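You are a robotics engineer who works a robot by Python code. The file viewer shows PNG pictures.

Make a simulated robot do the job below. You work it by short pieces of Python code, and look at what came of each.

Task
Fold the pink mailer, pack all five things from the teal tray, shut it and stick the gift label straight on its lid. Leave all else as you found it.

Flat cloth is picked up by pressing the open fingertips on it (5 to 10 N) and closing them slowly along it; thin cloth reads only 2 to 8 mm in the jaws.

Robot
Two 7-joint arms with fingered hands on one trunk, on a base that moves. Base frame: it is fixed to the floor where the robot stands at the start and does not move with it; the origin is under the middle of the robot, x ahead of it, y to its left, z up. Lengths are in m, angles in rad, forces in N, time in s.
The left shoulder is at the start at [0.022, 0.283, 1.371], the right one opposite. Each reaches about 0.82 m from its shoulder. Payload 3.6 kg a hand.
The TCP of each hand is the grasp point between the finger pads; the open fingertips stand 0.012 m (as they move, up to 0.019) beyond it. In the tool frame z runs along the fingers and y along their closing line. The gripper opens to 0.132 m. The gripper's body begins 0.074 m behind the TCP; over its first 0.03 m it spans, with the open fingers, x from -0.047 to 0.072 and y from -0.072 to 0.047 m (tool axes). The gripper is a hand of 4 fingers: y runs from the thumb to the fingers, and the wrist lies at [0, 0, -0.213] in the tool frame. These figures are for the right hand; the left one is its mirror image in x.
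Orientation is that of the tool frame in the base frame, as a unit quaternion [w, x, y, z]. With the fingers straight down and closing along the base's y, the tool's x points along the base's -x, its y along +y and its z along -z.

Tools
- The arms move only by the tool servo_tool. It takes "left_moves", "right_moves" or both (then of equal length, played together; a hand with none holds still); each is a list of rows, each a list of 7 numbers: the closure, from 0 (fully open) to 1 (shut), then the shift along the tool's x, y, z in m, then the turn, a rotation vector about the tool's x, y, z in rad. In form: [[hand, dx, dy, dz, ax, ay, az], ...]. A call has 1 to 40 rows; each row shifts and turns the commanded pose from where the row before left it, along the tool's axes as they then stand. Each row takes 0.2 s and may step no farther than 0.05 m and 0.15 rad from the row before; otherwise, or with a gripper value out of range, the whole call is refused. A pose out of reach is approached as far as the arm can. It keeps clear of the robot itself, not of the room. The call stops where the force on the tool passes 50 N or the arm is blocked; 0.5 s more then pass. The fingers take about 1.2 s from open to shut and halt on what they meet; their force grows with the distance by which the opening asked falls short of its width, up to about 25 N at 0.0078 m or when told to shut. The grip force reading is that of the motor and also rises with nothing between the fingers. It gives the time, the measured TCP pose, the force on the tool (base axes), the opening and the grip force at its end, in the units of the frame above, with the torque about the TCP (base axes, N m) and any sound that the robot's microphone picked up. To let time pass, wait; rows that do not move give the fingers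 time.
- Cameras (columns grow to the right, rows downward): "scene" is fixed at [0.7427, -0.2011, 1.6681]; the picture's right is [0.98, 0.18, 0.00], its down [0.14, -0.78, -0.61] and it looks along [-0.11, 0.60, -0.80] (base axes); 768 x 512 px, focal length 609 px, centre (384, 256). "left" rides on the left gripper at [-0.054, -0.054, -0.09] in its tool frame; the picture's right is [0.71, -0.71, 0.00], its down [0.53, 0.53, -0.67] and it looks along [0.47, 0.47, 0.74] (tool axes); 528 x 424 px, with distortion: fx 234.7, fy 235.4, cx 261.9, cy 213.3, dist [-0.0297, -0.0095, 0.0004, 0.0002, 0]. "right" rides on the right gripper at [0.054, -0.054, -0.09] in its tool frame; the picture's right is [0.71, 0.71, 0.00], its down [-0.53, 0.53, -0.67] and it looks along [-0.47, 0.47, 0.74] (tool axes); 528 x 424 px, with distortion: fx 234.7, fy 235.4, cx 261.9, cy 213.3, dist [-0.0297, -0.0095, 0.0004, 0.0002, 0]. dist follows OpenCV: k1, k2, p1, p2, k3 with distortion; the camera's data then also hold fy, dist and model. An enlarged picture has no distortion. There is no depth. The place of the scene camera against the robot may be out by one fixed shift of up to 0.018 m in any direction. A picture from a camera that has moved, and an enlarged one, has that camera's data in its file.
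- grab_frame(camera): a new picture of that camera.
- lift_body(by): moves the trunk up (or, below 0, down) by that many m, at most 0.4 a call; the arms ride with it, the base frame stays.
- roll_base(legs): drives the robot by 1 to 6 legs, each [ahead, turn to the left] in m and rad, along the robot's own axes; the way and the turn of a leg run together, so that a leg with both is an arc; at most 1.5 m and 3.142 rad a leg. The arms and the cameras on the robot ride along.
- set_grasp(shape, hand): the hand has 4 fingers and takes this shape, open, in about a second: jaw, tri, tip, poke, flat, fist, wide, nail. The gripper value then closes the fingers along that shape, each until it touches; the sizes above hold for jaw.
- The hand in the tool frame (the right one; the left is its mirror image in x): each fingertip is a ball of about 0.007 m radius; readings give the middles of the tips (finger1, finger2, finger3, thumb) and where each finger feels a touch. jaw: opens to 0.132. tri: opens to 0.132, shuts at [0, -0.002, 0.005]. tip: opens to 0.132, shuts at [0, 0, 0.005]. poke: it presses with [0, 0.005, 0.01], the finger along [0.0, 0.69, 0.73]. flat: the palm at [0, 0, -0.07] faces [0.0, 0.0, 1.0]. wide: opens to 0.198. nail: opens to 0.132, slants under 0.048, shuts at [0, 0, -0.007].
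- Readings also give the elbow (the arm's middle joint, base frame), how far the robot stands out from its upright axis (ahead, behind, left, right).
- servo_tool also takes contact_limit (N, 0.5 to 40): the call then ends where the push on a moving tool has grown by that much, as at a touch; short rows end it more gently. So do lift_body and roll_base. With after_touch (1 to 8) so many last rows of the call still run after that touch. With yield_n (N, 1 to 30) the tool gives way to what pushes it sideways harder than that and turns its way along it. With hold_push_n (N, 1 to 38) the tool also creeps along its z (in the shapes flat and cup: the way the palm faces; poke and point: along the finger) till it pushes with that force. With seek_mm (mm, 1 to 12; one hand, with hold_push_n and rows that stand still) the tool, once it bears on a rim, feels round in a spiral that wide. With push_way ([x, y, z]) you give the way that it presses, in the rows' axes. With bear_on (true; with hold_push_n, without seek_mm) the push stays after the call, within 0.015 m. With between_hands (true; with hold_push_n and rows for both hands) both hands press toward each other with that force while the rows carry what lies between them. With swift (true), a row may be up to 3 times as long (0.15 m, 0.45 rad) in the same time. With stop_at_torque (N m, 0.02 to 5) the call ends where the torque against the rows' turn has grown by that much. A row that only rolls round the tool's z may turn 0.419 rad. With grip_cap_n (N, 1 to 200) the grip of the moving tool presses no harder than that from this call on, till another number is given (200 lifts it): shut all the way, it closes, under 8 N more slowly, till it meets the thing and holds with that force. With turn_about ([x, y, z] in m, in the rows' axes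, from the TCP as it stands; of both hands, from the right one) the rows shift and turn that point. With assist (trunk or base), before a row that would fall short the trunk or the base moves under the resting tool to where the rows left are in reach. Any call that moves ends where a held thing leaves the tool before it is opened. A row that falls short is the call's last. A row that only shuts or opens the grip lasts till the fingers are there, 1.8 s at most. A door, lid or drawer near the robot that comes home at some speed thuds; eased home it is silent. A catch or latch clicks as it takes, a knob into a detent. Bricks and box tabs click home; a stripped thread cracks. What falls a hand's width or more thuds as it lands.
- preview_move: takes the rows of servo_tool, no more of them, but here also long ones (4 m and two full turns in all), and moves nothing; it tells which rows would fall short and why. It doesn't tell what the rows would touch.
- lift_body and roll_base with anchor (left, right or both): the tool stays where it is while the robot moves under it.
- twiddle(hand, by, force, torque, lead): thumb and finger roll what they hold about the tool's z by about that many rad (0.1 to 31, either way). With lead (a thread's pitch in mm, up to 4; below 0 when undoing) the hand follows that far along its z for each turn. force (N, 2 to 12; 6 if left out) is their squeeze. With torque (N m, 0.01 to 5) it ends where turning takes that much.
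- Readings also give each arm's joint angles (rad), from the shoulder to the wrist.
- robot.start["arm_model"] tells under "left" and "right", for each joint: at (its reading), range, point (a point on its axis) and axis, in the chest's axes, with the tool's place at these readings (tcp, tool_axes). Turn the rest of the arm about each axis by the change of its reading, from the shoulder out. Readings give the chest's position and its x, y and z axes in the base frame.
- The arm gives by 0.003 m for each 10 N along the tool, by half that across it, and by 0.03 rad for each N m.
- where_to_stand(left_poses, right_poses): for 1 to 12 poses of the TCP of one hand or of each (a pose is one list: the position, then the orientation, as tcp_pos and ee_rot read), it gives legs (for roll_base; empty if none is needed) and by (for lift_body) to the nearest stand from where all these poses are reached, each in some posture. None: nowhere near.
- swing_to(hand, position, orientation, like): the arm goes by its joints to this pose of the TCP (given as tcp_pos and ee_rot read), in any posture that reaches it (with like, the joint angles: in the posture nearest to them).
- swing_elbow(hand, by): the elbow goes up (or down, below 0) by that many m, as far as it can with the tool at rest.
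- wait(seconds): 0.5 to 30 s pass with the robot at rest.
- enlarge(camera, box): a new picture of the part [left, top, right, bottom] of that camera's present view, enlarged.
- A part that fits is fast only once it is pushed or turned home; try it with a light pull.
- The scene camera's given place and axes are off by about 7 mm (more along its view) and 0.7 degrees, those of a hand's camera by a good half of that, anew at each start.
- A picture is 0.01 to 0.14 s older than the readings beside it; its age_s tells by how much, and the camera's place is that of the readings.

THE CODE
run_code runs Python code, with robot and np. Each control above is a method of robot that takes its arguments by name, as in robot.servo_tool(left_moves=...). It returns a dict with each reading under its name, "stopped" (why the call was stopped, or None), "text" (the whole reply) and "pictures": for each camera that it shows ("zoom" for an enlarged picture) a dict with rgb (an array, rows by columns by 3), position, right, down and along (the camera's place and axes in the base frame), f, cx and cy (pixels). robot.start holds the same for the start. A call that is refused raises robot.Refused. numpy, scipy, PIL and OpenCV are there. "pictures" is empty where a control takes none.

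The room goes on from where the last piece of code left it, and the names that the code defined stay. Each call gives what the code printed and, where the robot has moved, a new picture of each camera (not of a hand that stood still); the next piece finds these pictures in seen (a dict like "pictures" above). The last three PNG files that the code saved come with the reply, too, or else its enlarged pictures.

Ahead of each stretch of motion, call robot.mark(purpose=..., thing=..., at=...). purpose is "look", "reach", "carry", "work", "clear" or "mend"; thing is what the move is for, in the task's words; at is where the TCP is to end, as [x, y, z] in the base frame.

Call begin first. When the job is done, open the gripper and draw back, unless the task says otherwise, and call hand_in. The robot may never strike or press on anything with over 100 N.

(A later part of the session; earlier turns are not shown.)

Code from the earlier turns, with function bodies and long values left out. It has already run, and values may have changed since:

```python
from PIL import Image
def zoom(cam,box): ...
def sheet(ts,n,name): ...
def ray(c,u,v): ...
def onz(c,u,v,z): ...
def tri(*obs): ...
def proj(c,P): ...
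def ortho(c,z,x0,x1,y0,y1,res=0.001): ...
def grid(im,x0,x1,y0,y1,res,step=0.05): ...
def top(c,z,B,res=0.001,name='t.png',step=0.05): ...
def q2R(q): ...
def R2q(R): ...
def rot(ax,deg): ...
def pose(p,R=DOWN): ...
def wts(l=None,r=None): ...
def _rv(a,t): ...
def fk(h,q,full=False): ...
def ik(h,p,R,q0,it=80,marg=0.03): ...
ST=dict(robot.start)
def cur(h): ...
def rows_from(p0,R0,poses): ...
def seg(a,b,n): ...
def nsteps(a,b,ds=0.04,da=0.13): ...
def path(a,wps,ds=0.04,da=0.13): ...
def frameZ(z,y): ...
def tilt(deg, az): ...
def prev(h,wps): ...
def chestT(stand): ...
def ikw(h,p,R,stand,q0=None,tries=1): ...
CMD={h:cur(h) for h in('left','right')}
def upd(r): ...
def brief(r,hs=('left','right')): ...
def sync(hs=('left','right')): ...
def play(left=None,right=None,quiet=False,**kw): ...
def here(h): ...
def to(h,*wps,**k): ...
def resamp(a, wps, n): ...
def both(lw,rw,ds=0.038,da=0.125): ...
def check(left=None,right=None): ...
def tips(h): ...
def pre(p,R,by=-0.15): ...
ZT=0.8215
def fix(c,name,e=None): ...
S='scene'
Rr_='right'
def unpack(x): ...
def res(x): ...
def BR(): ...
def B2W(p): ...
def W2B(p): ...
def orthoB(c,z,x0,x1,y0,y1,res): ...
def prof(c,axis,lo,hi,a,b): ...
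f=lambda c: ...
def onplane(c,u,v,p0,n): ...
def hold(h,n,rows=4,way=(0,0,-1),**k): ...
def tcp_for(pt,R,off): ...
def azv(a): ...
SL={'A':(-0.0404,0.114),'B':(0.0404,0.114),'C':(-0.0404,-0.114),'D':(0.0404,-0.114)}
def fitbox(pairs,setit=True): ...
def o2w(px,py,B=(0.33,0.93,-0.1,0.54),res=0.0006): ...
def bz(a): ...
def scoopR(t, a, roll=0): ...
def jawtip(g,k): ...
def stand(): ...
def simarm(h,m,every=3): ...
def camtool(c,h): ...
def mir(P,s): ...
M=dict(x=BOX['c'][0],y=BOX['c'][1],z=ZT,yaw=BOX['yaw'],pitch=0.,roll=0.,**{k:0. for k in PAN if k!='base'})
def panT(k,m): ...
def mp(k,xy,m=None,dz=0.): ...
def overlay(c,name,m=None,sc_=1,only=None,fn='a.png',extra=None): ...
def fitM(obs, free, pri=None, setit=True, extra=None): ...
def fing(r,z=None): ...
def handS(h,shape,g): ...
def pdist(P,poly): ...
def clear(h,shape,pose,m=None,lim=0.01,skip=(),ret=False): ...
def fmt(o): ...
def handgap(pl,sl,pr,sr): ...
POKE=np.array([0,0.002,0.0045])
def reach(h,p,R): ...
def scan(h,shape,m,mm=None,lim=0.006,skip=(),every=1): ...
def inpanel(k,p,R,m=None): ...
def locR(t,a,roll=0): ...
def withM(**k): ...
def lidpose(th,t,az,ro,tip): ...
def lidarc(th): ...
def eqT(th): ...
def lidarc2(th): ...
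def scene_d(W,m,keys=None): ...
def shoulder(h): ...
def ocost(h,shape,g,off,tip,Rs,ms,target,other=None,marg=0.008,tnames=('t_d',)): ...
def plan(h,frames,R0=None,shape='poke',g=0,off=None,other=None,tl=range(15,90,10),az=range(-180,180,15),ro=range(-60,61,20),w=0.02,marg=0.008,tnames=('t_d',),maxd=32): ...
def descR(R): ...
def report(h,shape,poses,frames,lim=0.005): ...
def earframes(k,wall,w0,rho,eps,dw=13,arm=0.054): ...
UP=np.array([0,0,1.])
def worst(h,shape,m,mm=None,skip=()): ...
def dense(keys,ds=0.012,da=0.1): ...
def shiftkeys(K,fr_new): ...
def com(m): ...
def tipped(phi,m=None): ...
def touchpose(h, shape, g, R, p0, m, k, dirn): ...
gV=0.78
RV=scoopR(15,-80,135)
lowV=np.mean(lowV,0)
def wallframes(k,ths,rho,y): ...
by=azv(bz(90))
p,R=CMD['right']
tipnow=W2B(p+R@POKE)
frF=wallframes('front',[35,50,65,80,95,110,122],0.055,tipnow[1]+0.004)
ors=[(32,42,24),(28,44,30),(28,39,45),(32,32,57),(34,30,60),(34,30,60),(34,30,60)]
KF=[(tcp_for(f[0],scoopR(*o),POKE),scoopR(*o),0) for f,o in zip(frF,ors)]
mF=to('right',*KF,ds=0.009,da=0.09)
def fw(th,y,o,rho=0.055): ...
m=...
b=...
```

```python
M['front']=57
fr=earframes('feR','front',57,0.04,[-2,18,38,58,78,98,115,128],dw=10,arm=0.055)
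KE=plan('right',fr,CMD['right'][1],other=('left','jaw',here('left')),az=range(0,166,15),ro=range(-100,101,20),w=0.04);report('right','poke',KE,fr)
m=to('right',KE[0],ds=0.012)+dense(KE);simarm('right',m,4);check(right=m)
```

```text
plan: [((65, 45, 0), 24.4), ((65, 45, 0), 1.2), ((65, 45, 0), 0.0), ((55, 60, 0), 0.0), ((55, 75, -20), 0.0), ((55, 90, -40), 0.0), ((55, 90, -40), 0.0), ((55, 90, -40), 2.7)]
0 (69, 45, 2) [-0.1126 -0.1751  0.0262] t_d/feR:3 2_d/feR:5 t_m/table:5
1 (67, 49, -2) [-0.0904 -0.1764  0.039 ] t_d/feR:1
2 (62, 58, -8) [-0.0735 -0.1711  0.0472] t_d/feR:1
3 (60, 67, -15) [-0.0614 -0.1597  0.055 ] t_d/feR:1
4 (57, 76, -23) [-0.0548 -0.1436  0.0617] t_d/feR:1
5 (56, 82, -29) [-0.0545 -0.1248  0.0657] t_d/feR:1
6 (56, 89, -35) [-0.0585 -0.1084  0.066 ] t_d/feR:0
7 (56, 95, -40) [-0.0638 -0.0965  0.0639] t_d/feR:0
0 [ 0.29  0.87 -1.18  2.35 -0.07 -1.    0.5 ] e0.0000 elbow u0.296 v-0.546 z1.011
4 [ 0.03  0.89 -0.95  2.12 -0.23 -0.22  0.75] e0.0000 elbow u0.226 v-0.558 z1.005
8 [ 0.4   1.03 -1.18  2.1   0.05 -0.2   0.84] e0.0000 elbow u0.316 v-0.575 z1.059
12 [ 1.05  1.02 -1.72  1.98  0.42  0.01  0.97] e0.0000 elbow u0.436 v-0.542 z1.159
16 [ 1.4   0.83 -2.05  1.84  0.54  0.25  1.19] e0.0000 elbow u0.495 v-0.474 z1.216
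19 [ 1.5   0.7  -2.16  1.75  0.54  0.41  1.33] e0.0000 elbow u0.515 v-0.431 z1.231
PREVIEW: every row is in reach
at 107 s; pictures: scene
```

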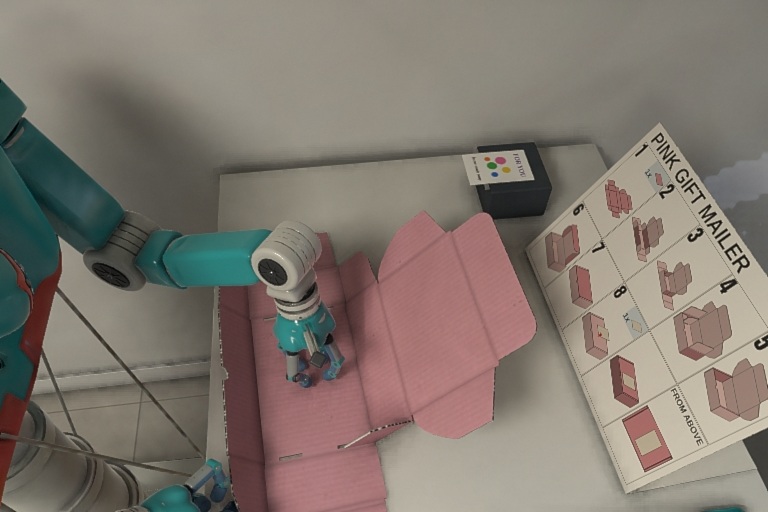

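```python
fr=earframes('feR','front',57,0.042,[0,18,38,58,78,98,115,126],dw=10,arm=0.055)
KE=plan('right',fr,CMD['right'][1],other=('left','jaw',here('left')),tl=(25,35,45),az=range(0,166,15),ro=range(-100,101,20),w=0.04,marg=0.006);report('right','poke',KE,fr)
m=to('right',KE[0],ds=0.012)+dense(KE);simarm('right',m,4);check(right=m)
```

```text
plan: [((45, 45, 60), 23.6), ((45, 45, 60), 0.1), ((45, 60, 60), 0.1), ((45, 75, 60), 0.0), ((45, 75, 60), 0.0), ((45, 75, 60), 0.1), ((45, 75, 60), 0.0), ((45, 75, 60), 0.0)]
0 (55, 38, 67) [-0.1107 -0.176   0.0312] t_d/feR:0 +x_m/table:4 t_m/feR:5 -x_d/feR:5
1 (51, 48, 65) [-0.0893 -0.1769  0.0431] t_d/feR:0
2 (48, 58, 63) [-0.0721 -0.1714  0.051 ] t_d/feR:0
3 (47, 65, 62) [-0.06   -0.1598  0.0585] t_d/feR:1
4 (47, 71, 61) [-0.0535 -0.1435  0.0649] t_d/feR:1
5 (45, 75, 59) [-0.0534 -0.1245  0.0687] t_d/feR:1
6 (45, 75, 60) [-0.0578 -0.1079  0.0689] t_d/feR:1
7 (45, 75, 60) [-0.0625 -0.0978  0.0672] t_d/feR:1
0 [ 0.36  0.84 -1.24  2.37 -0.08 -1.14  0.38] e0.0000 elbow u0.316 v-0.537 z1.012
4 [ 0.45  0.95 -1.37  2.32 -0.21 -0.89  0.15] e0.0000 elbow u0.331 v-0.559 z1.045
8 [ 0.66  1.05 -1.48  2.27 -0.09 -0.64 -0.02] e0.0000 elbow u0.368 v-0.569 z1.094
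12 [ 1.09  1.04 -1.74  2.13  0.31 -0.33 -0.19] e0.0000 elbow u0.437 v-0.544 z1.172
16 [ 1.4   0.9  -1.97  2.01  0.49 -0.13 -0.24] e0.0000 elbow u0.486 v-0.491 z1.225
20 [ 1.41  0.81 -1.95  2.02  0.51 -0.2  -0.21] e0.0000 elbow u0.501 v-0.464 z1.219
PREVIEW: every row is in reach
at 107 s; pictures: scene
```

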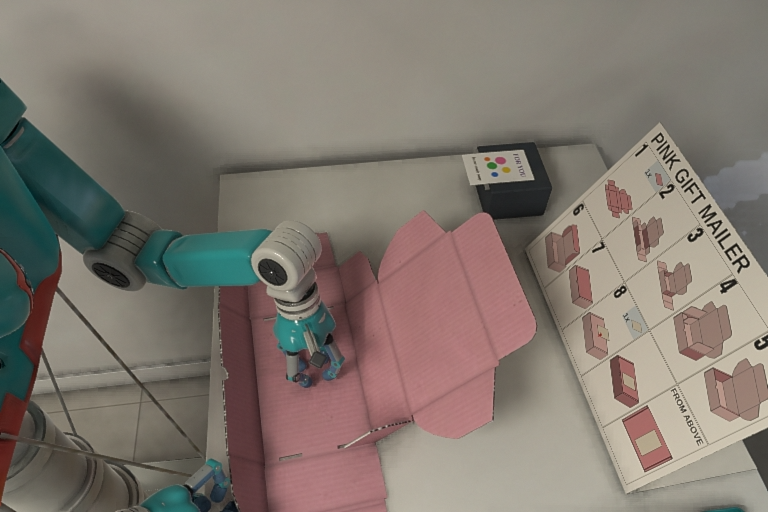

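```python
mb=path(m[-1],[KE[5],(KE[3][0]-0.012*by,KE[3][1],0),(B2W([-0.075,-0.215,0.06]),scoopR(43,62,35),0)],ds=0.022)
worst('right','poke',m[:4],withM(front=57))
if check(right=m+mb):
    robot.mark(purpose='work',thing='pink mailer ear',at=[float(x) for x in m[-1][0]])
    r=play(right=m);b0=zoom('scene',[180,330,450,512])
    robot.mark(purpose='clear',thing='pink mailer ear',at=[float(x) for x in mb[-1][0]])
    r=play(right=mb)
    b=zoom('scene',[150,180,560,512]);overlay(b,S,withM(front=52,feR=62));a=robot.grab_frame(camera='right')['pictures']['right'];overlay(a,Rr_,withM(front=52,feR=62),sc_=2,fn='b.png',only=['front','feR','feL','oR','iR'])
    Image.fromarray(b0['rgb']).save('c.png')
```

```text
CLEAR right 2_d/feR:3 t_d/feR:5 -x_d/feR:5
PREVIEW: every row is in reach
t 111.7 stopped: None
left p [0.5765, 0.1955, 0.8391] F [-0.1, -1.0, 24.9] T [0.23, 0.23, 0.04] gap 0.0297 ff 0.0 q [0.414, -0.093, -0.283, 1.644, 0.258, -1.854, 1.545] elbow [0.2809 0.2781 0.9427] v=0.186
right p [0.5478, 0.0708, 0.8926] F [0.7, -1.1, 0.4] T [0.02, -0.02, -0.02] gap 0.0 ff 0.0 q [1.422, 0.815, -1.946, 2.025, 0.517, -0.204, -0.215] elbow [ 0.6117 -0.3022  1.2213] v=-0.465
  > left_touch: [-, [0.004, 0.0209, 0.013], [0.0209, 0.0043, 0.0129], -]
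  > right_touch: [-, -, -, [0.0022, 0.0036, 0.0107]]
  > right joints allow a turn about the tool's z of: [4.887, -4.712]
t 114.0 stopped: None
left p [0.5761, 0.1957, 0.8388] F [-0.8, -0.8, 23.4] T [0.18, 0.32, 0.0] gap 0.0296 ff 0.2 q [0.412, -0.093, -0.283, 1.644, 0.258, -1.854, 1.545] elbow [0.2809 0.2781 0.9427] v=0.186
right p [0.5809, -0.0397, 0.8825] F [0.5, 0.5, -0.9] T [0.0, -0.02, 0.0] gap 0.0 ff 0.1 q [1.173, 1.176, -1.798, 2.169, 0.614, -0.29, -0.01] elbow [ 0.5671 -0.4183  1.2081] v=-0.564
  > left_touch: [-, [0.0032, 0.0208, 0.0132], [0.0206, 0.0038, 0.0118], -]
  > right joints allow a turn about the tool's z of: [4.712, -4.887]
at 114 s; pictures: scene, right, a.png, b.png, c.png
```

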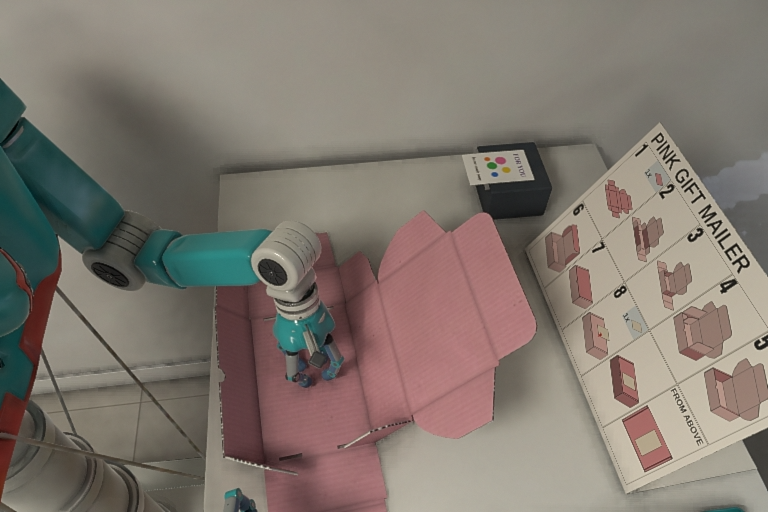

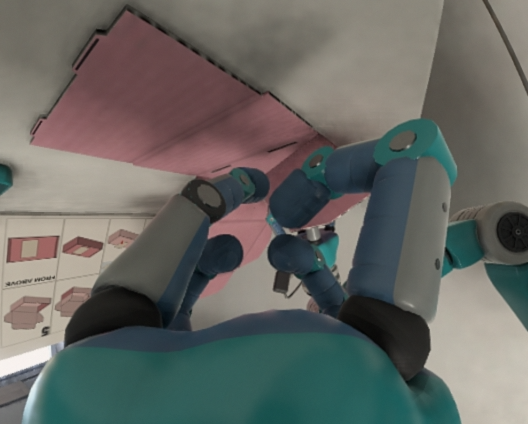

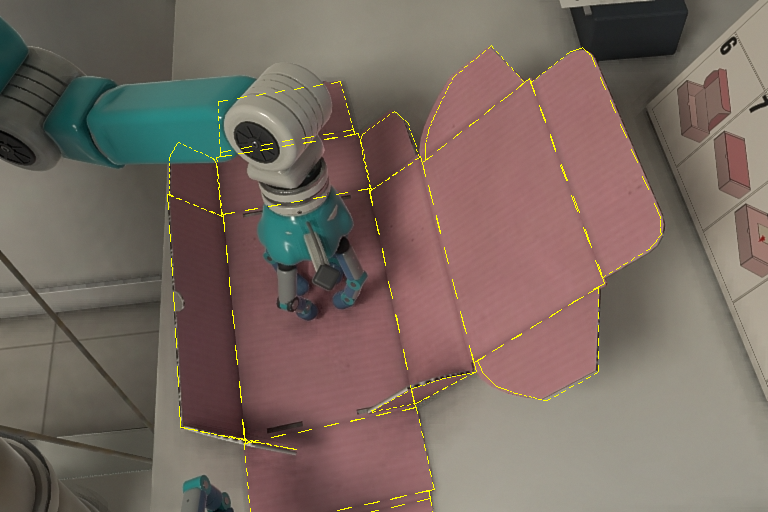

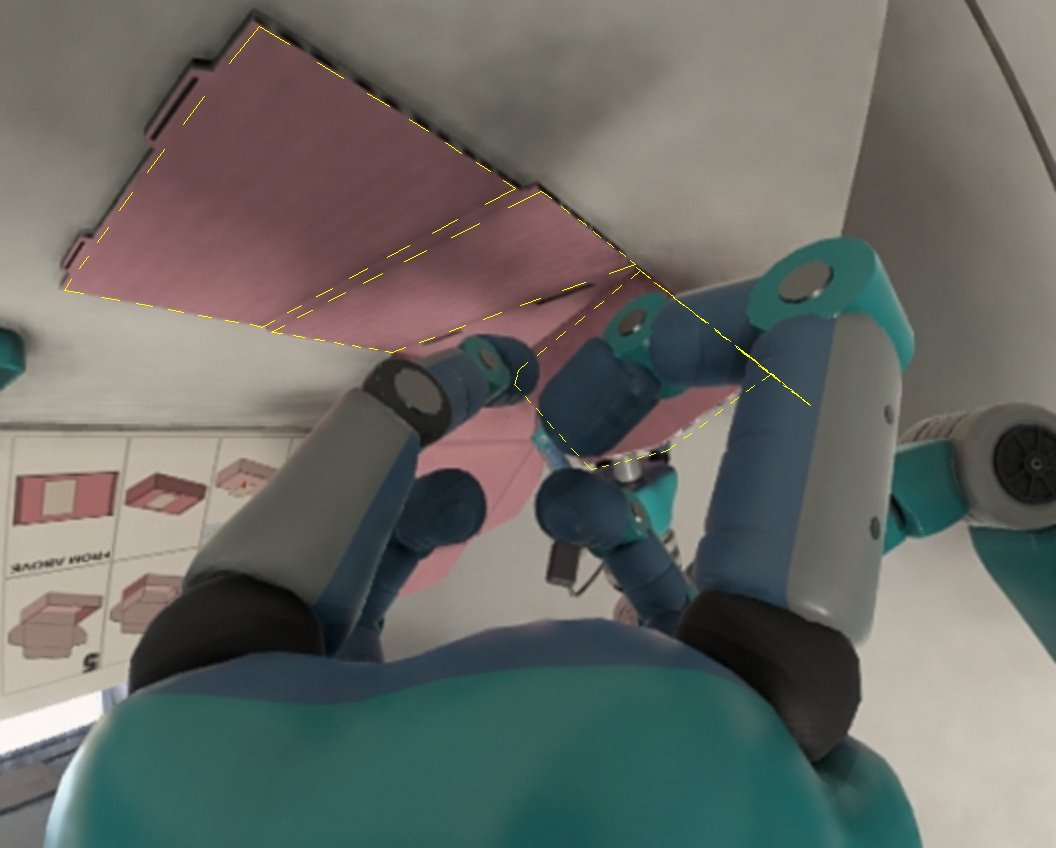

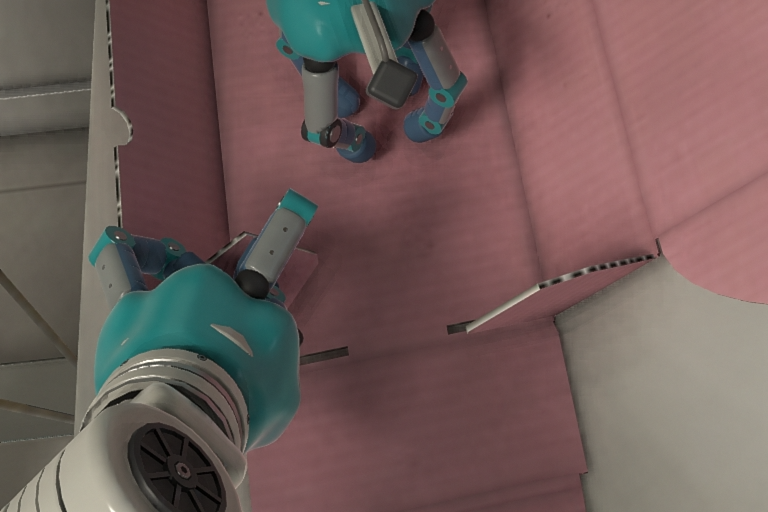

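```python
M.update(front=52,feR=60,beR=75)
fitM([(b,S,285,427,'base',SL['C']),(b,S,490,47,'flL',(.27,.1735)),(b,S,606,281,'lid',(.298,-.109)),(b,S,597,371,'flR',(.27,-.1735)),(b,S,529,79,'lid',(.298,.109)),(b,S,341,81,'iL',(.07,.2707)),(b,S,434,490,'oR',(.0775,-.1934)),(b,S,220,215,'base',(-.0775,.119)),(b,S,394,111,'beL',(.131,.189)),(b,S,181,427,'front',(-.1485,-.117)),(b,S,296,453,'feR',(-.083,-.189)),(a,Rr_,129,8,'iR',(-.07,-.2707)),(a,Rr_,30,144,'iR',(.07,-.2707))],['x','y','yaw','back','lid','front','feR'])
bx=azv(bz(0));by=azv(bz(90));print(com(M))
nl=panT('lid',M)[0][:,2];RT=scoopR(22,-35,90)
p0=mp('lid',(0.225,0.02),None,0.05)
pt0=touchpose('left','jaw',gV,RT,p0,M,'lid',-nl);print(W2B(pt0),fmt(clear('left','jaw',(pt0,RT,gV),M,0.012)))
def panelframes(k,als,xy,bend=6,ears=True):
    s=k[-1];fr=[]
    for al in als:
        e={'fe'+s:max(M['fe'+s],al+12 if al>50 else 0),'be'+s:max(M['be'+s],al+15 if al>55 else 0)}
        m=withM(**{'o'+s:al,'b'+s:bend,'i'+s:bend},**e);m2=withM(**{'o'+s:al+6,'b'+s:0,'i'+s:0},**e)
        fr.append((mp(k,xy,m,-0.011),[m,m2],('i'+s,'o'+s,'b'+s)))
    return fr
frS=panelframes('iR',[6,20,35,50,65,80,95,108],(-0.053,-0.252),bend=4)
gP=0.78;RP=scoopR(15,-80,135);pp_=tcp_for(B2W([0.008,0.035,0.009]),RP,lowV)
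KS=plan('right',frS,scoopR(38,10,0),other=('left','jaw',(pp_,RP,gP)),az=range(-15,106,15),ro=range(-60,101,20),w=0.04);report('right','poke',KS,frS)
```

```text
{'x': 0.5684, 'y': 0.1845, 'yaw': 22.5, 'back': 41.0, 'lid': 5.3, 'front': 53.1, 'feR': 60.2} res mm [-0.6  0.9  0.7 -1.3 -1.6  1.9  0.7  1.   0.2 -0.6 -0.8  1.  -0.8 -0.3  1.4  0.5 -0.2 -0.   0.   0.2  0.1  0.  -0.2  1.6  1.   0.6]
(array([0.0625, 0.001 , 0.045 ]), np.float64(0.19341919000000005))
[0.1681 0.02   0.1174] 2_d/lid:0 -x_d/lid:3 2_m/lid:12
plan: [((55, 45, 0), 38.2), ((75, 60, -20), 29.3), ((75, 60, -20), 0.8), ((75, 60, -20), 0.0), ((75, 60, -20), 0.0), ((75, 60, -20), 0.0), ((75, 60, -20), 0.0), ((75, 60, -20), 0.0)]
0 (52, 46, -2) [-0.0564 -0.256   0.0119] t_d/iR:1 t_d/table:2 t_m/table:2 +x_d/iR:5
1 (76, 62, -22) [-0.0559 -0.25    0.0417] t_d/iR:1 +x_d/iR:4 2_d/iR:5
2 (76, 62, -21) [-0.0559 -0.2347  0.0728] t_d/iR:1
3 (76, 61, -20) [-0.0559 -0.2119  0.099 ] t_d/iR:1
4 (75, 60, -20) [-0.056  -0.1831  0.1184] t_d/iR:1
5 (75, 60, -20) [-0.056  -0.1503  0.1296] t_d/iR:0
6 (75, 60, -20) [-0.056  -0.1157  0.1319] t_d/iR:0
7 (75, 60, -20) [-0.056  -0.086   0.1266] t_d/iR:0
at 114 s; pictures: none, as the robot has not moved
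```

```python
ors=[(40,45,0),(48,52,-5),(55,58,-10),(60,60,-12),(62,60,-12),(62,60,-12),(62,60,-12),(62,60,-12)]
KS=[(tcp_for(f[0],scoopR(*o),POKE),scoopR(*o),0) for f,o in zip(frS,ors)];report('right','poke',KS,frS)
sync()
RS0=scoopR(40,45,0);tipS=B2W([-0.053,-0.253,0.008]);pS=tcp_for(tipS,RS0,POKE);pSo=pS-0.042*azv(bz(45))
for ph_ in(8,9,10,11): print(ph_,fmt(clear('right','poke',(pS,RS0,0),tipped(ph_),0.005)),'|',fmt(clear('right','poke',(pSo,RS0,0),tipped(ph_),0.005)))
pl,_=CMD['left']
mm=both([(pl+0.04*UP+0.005*bx,RV,gV),(pt0+0.04*nl,RT,gV),(pt0+0.015*nl+0.006*UP,RT,gV)],[(pSo+0.035*UP,RS0,0),(pSo+0.002*UP,RS0,0)],ds=0.03)
w1=worst('left','jaw',mm['left'][1:]);w2=worst('right','poke',mm['right'])
simarm('left',mm['left'],4)
if check(**mm) and min(w1,w2)>0:
    robot.mark(purpose='reach',thing='pink mailer lid',at=[float(x) for x in pt0])
    r=play(**mm);print(CMD['left'][0]-cur('left')[0],CMD['right'][0]-cur('right')[0]);sync()
    pt1=touchpose('left','jaw',gV,RT,p0,tipped(8.5),'lid',-nl)
    robot.mark(purpose='work',thing='pink mailer lid',at=[float(x) for x in pt1])
    r=play(left=to('left',(pt0+0.003*nl,RT,gV),ds=0.008)+path((pt0+0.003*nl,RT,gV),[(pt1,RT,gV)],ds=0.005))
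    b=zoom('scene',[150,180,560,512]);a=robot.grab_frame(camera='right')['pictures']['right']
    overlay(b,S,tipped(8.5));overlay(a,Rr_,tipped(8.5),sc_=2,fn='b.png',only=['iR','oR','front'])
```

```text
0 (40, 45, 0) [-0.0561 -0.2557  0.0129] t_d/iR:1 t_m/iR:2 t_d/table:4 -x_d/iR:5
1 (48, 52, -5) [-0.056  -0.2497  0.044 ] t_d/iR:1 +x_d/iR:3
2 (55, 58, -10) [-0.0558 -0.2347  0.0745] t_d/iR:1 +x_d/iR:3 2_d/iR:3
3 (60, 60, -12) [-0.0558 -0.212   0.1002] t_d/iR:1
4 (62, 60, -12) [-0.0558 -0.1833  0.1194] t_d/iR:1
5 (62, 60, -12) [-0.0558 -0.1504  0.1306] t_d/iR:1
6 (62, 60, -12) [-0.0558 -0.1158  0.133 ] t_d/iR:0
7 (62, 60, -12) [-0.0558 -0.0862  0.1277] t_d/iR:0
8 t_m/iR:-1 t_d/iR:0 t_d/table:2 | t_d/table:2
9 t_m/iR:2 t_d/table:2 t_d/iR:2 -x_d/iR:5 +x_d/iR:5 | t_d/table:2
10 t_d/table:2 -x_d/iR:3 t_m/iR:4 +x_d/iR:4 t_d/iR:5 | t_d/table:2
11 t_d/table:2 -x_d/iR:2 +x_d/iR:4 | t_d/table:2
CLEAR left 
CLEAR right t_d/table:4
0 [ 0.44 -0.1  -0.27  1.67  0.27 -1.91  1.56] e0.0000 elbow u0.356 v0.186 z0.950
4 [ 0.63 -0.06 -0.2   1.62  0.25 -1.91  1.56] e0.0000 elbow u0.407 v0.189 z0.983
8 [ 0.8  -0.01 -0.15  1.42  0.24 -1.76  1.52] e0.0000 elbow u0.448 v0.194 z1.020
PREVIEW: every row is in reach
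t 117.1 stopped: None
left p [0.7058, 0.265, 0.9442] F [0.2, 0.2, 0.1] T [0.03, -0.02, -0.03] gap 0.0294 ff 0.1 q [0.785, -0.017, -0.134, 1.415, 0.22, -1.749, 1.508] elbow [0.3689 0.311  1.0147] v=0.192
right p [0.6024, -0.1141, 0.8353] F [-0.8, 0.0, 0.3] T [-0.02, 0.01, 0.02] gap 0.0 ff 0.1 q [0.66, 1.281, -1.386, 2.154, 0.517, -0.438, 0.604] elbow [ 0.496  -0.4842  1.1457] v=-0.606
  > left joints allow a turn about the tool's z of: [5.236, -0.873]
  > right joints allow a turn about the tool's z of: [4.014, -5.236]
[ 0.0002 -0.0017  0.011 ] [-0.0037  0.0017 -0.0016]
t 119.0 stopped: None
left p [0.7303, 0.2732, 0.9223] F [0.4, -0.2, 0.0] T [-0.04, 0.01, -0.01] gap 0.0294 ff 0.1 q [0.827, -0.009, -0.12, 1.255, 0.23, -1.625, 1.466] elbow [0.3794 0.3153 1.0211] v=0.193
right p [0.6022, -0.1142, 0.8356] F [0.2, 0.4, -0.3] T [0.02, 0.0, -0.01] gap 0.0 ff 0.1 q [0.66, 1.281, -1.384, 2.155, 0.517, -0.438, 0.604] elbow [ 0.496  -0.4842  1.1457] v=-0.606
  > left joints allow a turn about the tool's z of: [5.061, -1.047]
at 119 s; pictures: scene, right, left, a.png, b.png
```

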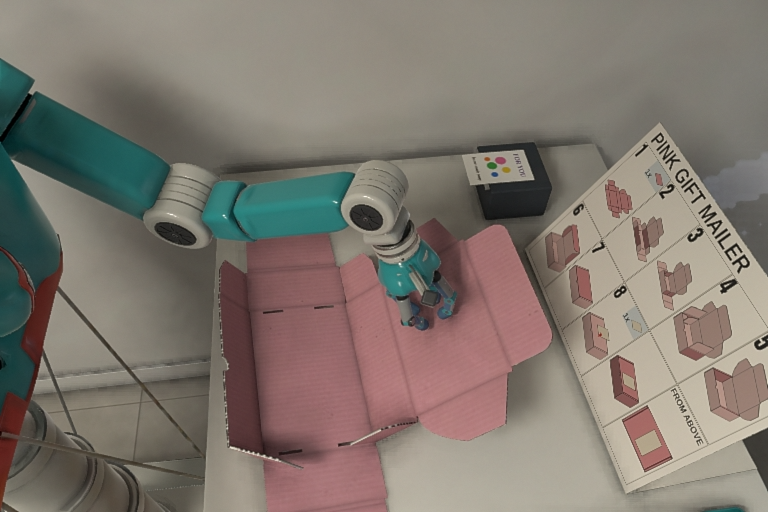

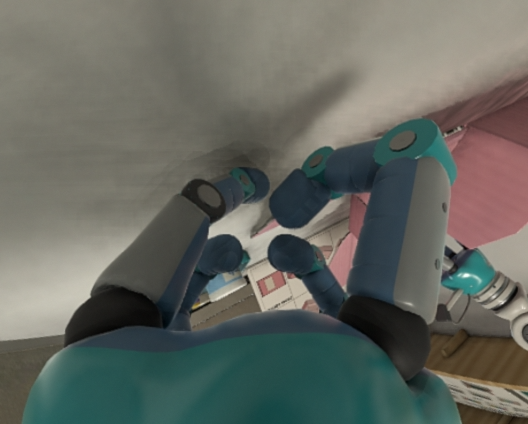

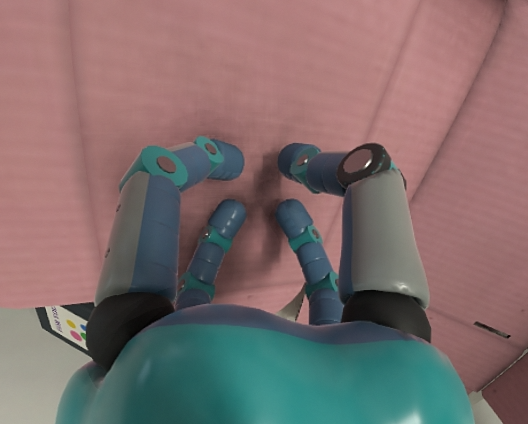

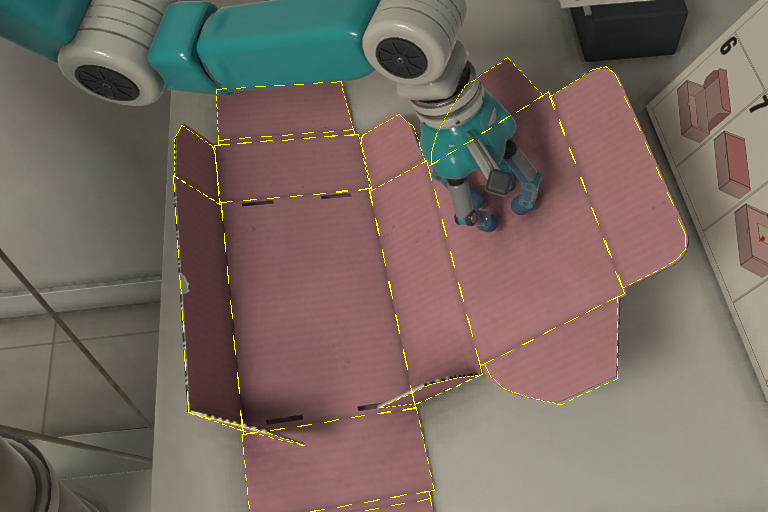

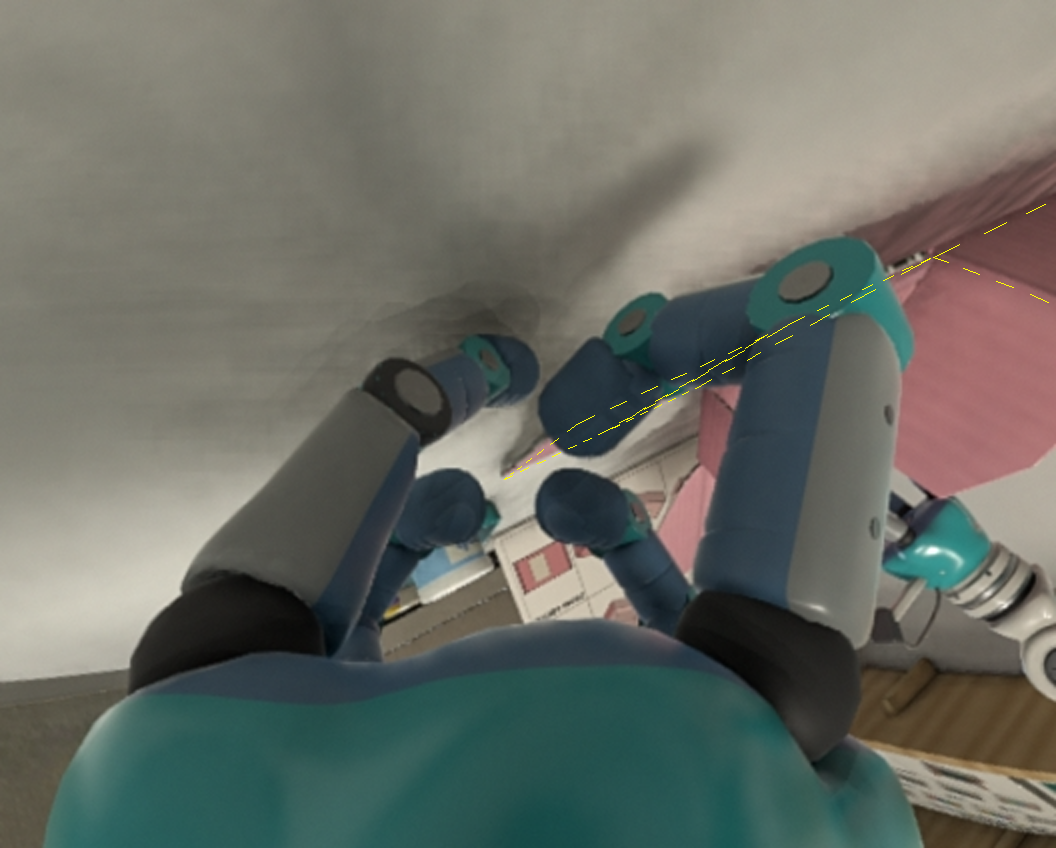

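```python
pt2=touchpose('left','jaw',gV,RT,p0,tipped(9.6),'lid',-nl)
mR=to('right',(pSo+0.006*azv(bz(45)),RS0,0),(pS,RS0,0),ds=0.008)
robot.mark(purpose='reach',thing='pink mailer right side wall',at=[float(x) for x in pS])
r=play(left=[(pt2,RT,gV)],right=mR);print(W2B(tips('right')))
b=zoom('scene',[150,180,560,512]);a=zoom('right',[140,100,420,320])
overlay(b,S,tipped(9.6));overlay(a,Rr_,tipped(9.6),sc_=2,fn='b.png',only=['iR','oR'])
```

```text
t 120.8 stopped: None
left p [0.7329, 0.2751, 0.9187] F [0.3, 0.2, -0.1] T [-0.01, -0.05, -0.02] gap 0.0294 ff 0.1 q [0.831, -0.009, -0.119, 1.241, 0.229, -1.613, 1.463] elbow [0.3806 0.3148 1.0237] v=0.192
right p [0.6139, -0.0738, 0.8327] F [-0.1, 0.1, 0.0] T [0.0, -0.01, -0.02] gap 0.0 ff 0.1 q [0.71, 1.152, -1.377, 2.094, 0.541, -0.518, 0.611] elbow [ 0.5166 -0.454   1.1279] v=-0.583
  > left joints allow a turn about the tool's z of: [5.061, -1.047]
  > right joints allow a turn about the tool's z of: [4.014, -5.411]
[[-0.0819 -0.2549  0.0319]
 [-0.0592 -0.258   0.0448]
 [-0.0562 -0.2818  0.0326]
 [-0.0542 -0.2537  0.0077]]
at 121 s; pictures: scene, right, a.png, b.png
```

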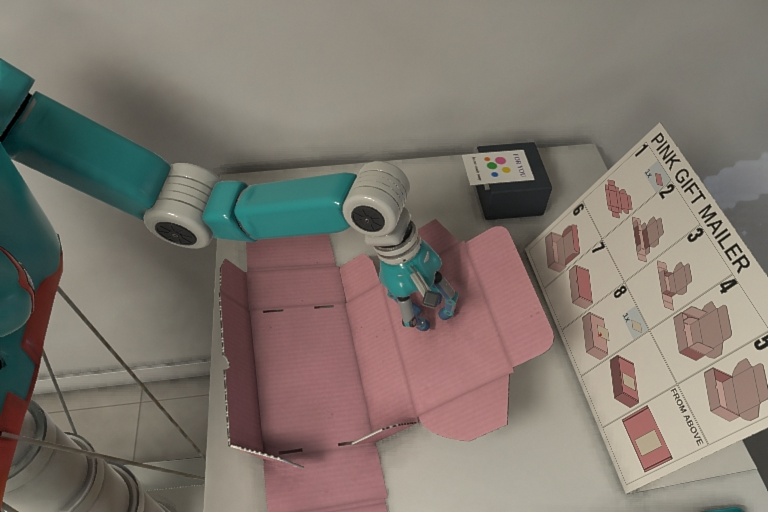

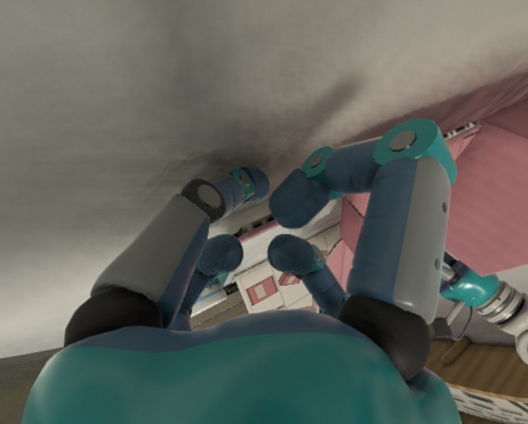

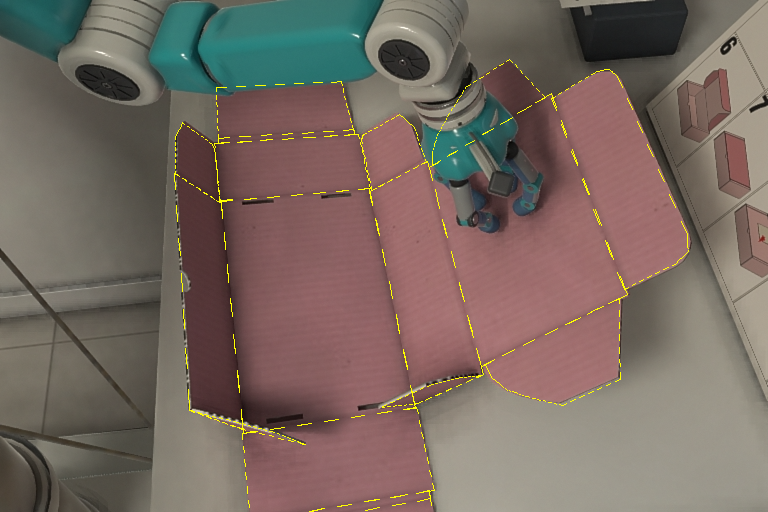

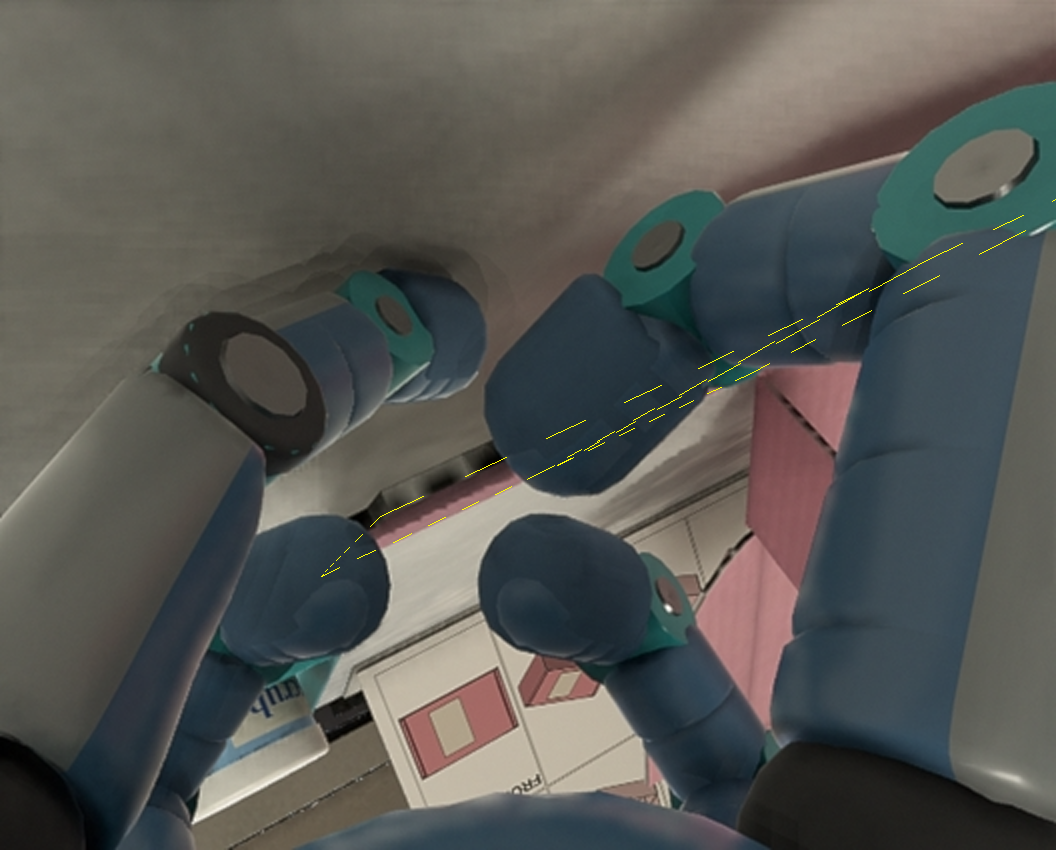

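```python
pl,_=CMD['left']
m=to('left',(pl+0.028*nl,RT,gV),ds=0.008)
m+=path(m[-1],[(B2W([0.05,0.025,0.085]),scoopR(18,-60,115),gV),(pp_+0.018*UP,RP,gP)],ds=0.03)
m+=path(m[-1],[(pp_+0.002*UP,RP,gP)],ds=0.006)
w1=worst('left','jaw',m[3:-2],tipped(4))
if check(left=m) and w1>0:
    robot.mark(purpose='reach',thing='pink mailer',at=[float(x) for x in pp_])
    r=play(left=m,quiet=True)
    robot.mark(purpose='work',thing='pink mailer',at=[float(x) for x in pp_])
    hold('left',18,rows=6);print(W2B(tips('left')),ST['right_ft_force'])
    b=zoom('scene',[150,180,560,512]);a=zoom('right',[140,100,420,320]);overlay(b,S,withM(oR=5,bR=2,iR=2));overlay(a,Rr_,withM(oR=5,bR=2,iR=2),sc_=2,fn='b.png',only=['iR','oR'])
```

```text
CLEAR left 
PREVIEW: every row is in reach
t 125.8 stopped: None
left p [0.5694, 0.2074, 0.8378] F [-2.1, 2.4, 21.5] T [0.24, 0.16, 0.02] gap 0.0294 ff 0.0 q [0.379, -0.084, -0.257, 1.689, 0.241, -1.866, 1.536] elbow [0.2703 0.2827 0.9391] v=0.193
  > left_touch: [-, [0.0038, 0.0179, 0.0119], [0.018, 0.0044, 0.0122], -]
  > right_touch: [-, -, -, [-0.001, -0.0084, -0.014]]
  > left joints allow a turn about the tool's z of: [5.411, -0.175]
[[ 0.0276  0.0078  0.016 ]
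 [ 0.021   0.0348  0.0092]
 [-0.0054  0.0303  0.0086]
 [-0.0012  0.0026  0.0148]] [-0.1, 0.0, -0.1]
at 126 s; pictures: scene, left, a.png, b.png
```

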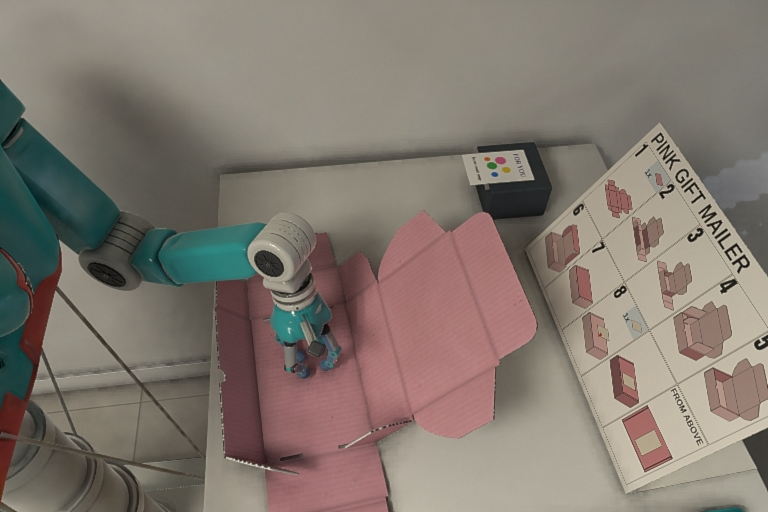

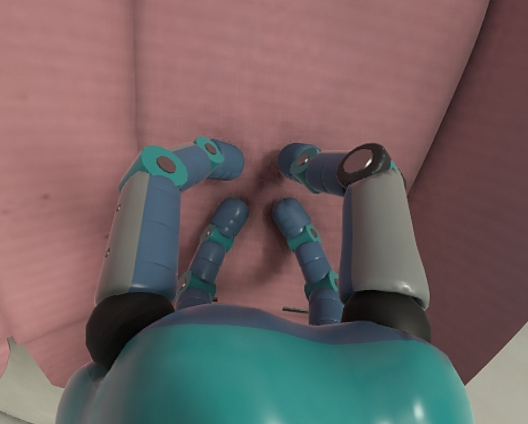

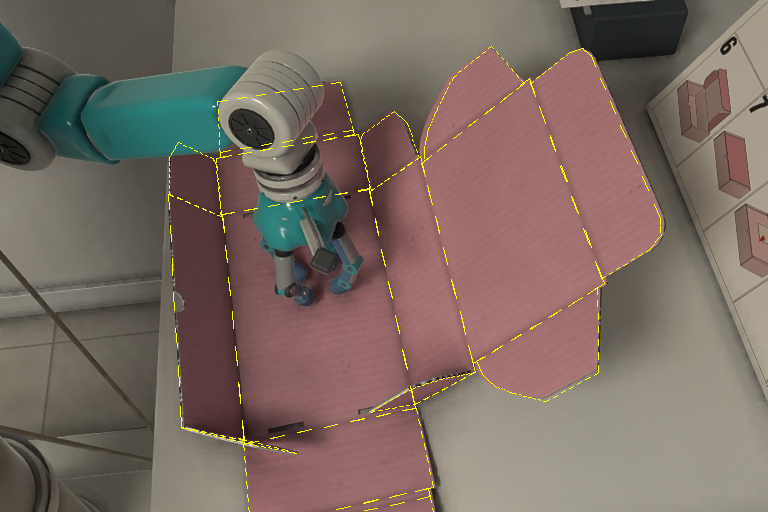

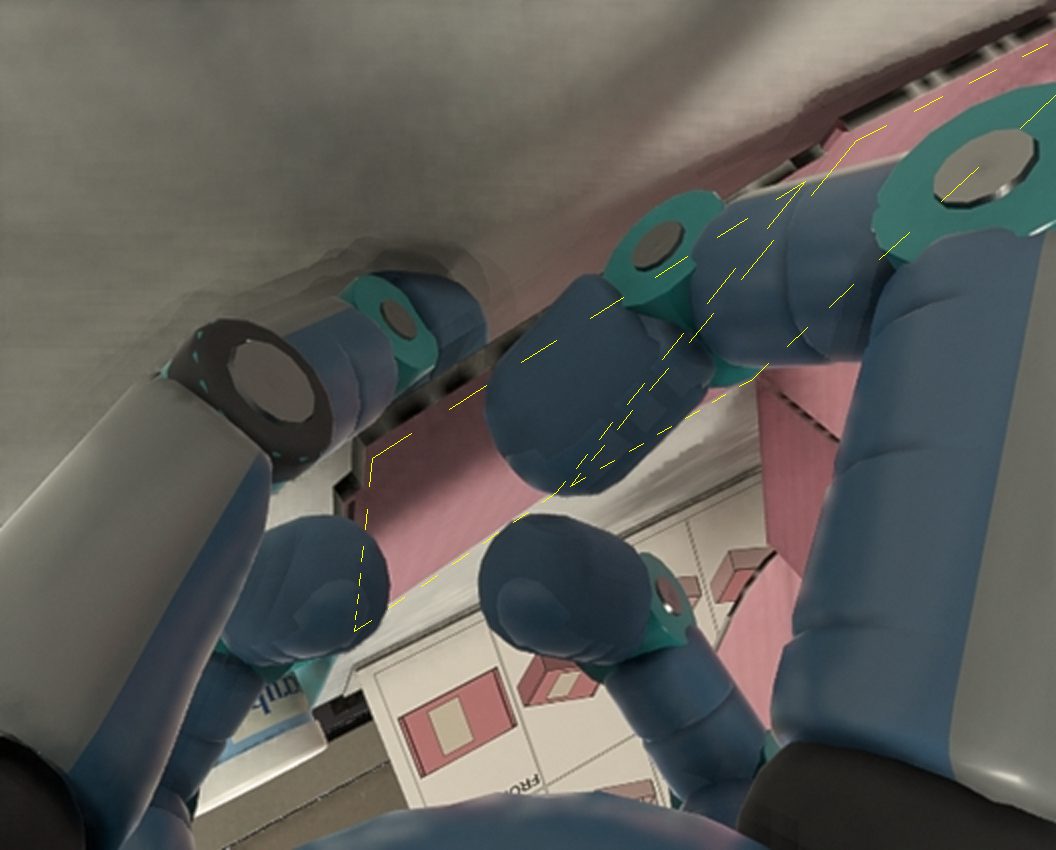

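```python
frS=panelframes('iR',[20,35,50,65,80,95],(-0.051,-0.251),bend=4)
ors=[(46,50,-4),(53,56,-8),(58,58,-10),(60,60,-12),(60,60,-12),(60,60,-12)]
KS=[(tcp_for(f[0],scoopR(*o),POKE),scoopR(*o),0) for f,o in zip(frS,ors)];report('right','poke',KS,frS)
m=to('right',*KS,ds=0.016,da=0.09);print(handgap(here('left'),'jaw',m[-1],'poke'))
if check(right=m):
    robot.mark(purpose='work',thing='pink mailer right side wall',at=[float(x) for x in m[-1][0]])
    r=play(right=m+[m[-1]])
    b=zoom('scene',[150,280,480,512]);overlay(b,S,frS[-1][1][0]);a=robot.grab_frame(camera='right')['pictures']['right'];overlay(a,Rr_,frS[-1][1][0],sc_=2,fn='b.png',only=['iR','oR','feR','front'])
```

```text
0 (46, 50, -4) [-0.0541 -0.2487  0.0436] t_d/iR:1 +x_d/iR:2
1 (53, 56, -8) [-0.0539 -0.2339  0.074 ] +x_d/iR:1 t_d/iR:1 2_d/iR:2
2 (58, 58, -10) [-0.0539 -0.2114  0.0995] t_d/iR:1 +x_d/iR:5
3 (60, 60, -12) [-0.0538 -0.1829  0.1186] t_d/iR:1
4 (60, 60, -12) [-0.0538 -0.1504  0.1298] t_d/iR:1
5 (60, 60, -12) [-0.0538 -0.116   0.1322] t_d/iR:0
(np.float64(0.081), 'cam', 't_d')
PREVIEW: every row is in reach
t 130.4 stopped: None
left p [0.5708, 0.2076, 0.8407] F [1.5, -0.1, 19.4] T [0.2, 0.18, -0.02] gap 0.0299 ff 0.0 q [0.384, -0.086, -0.255, 1.691, 0.243, -1.869, 1.536] elbow [0.2715 0.281  0.9383] v=0.191
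right p [0.5596, 0.0577, 0.9519] F [0.4, -2.0, -0.1] T [0.0, 0.0, -0.01] gap 0.0 ff 0.1 q [0.757, 0.983, -1.208, 2.246, 0.565, -0.494, 0.724] elbow [ 0.5411 -0.4108  1.1058] v=-0.549
  > left_touch: [-, [0.0044, 0.0206, 0.0124], [0.0199, 0.0043, 0.0127], -]
  > right_touch: [-, -, -, [0.0045, 0.0004, 0.0117]]
  > right joints allow a turn about the tool's z of: [3.491, -5.76]
at 130 s; pictures: scene, right, a.png, b.png
```

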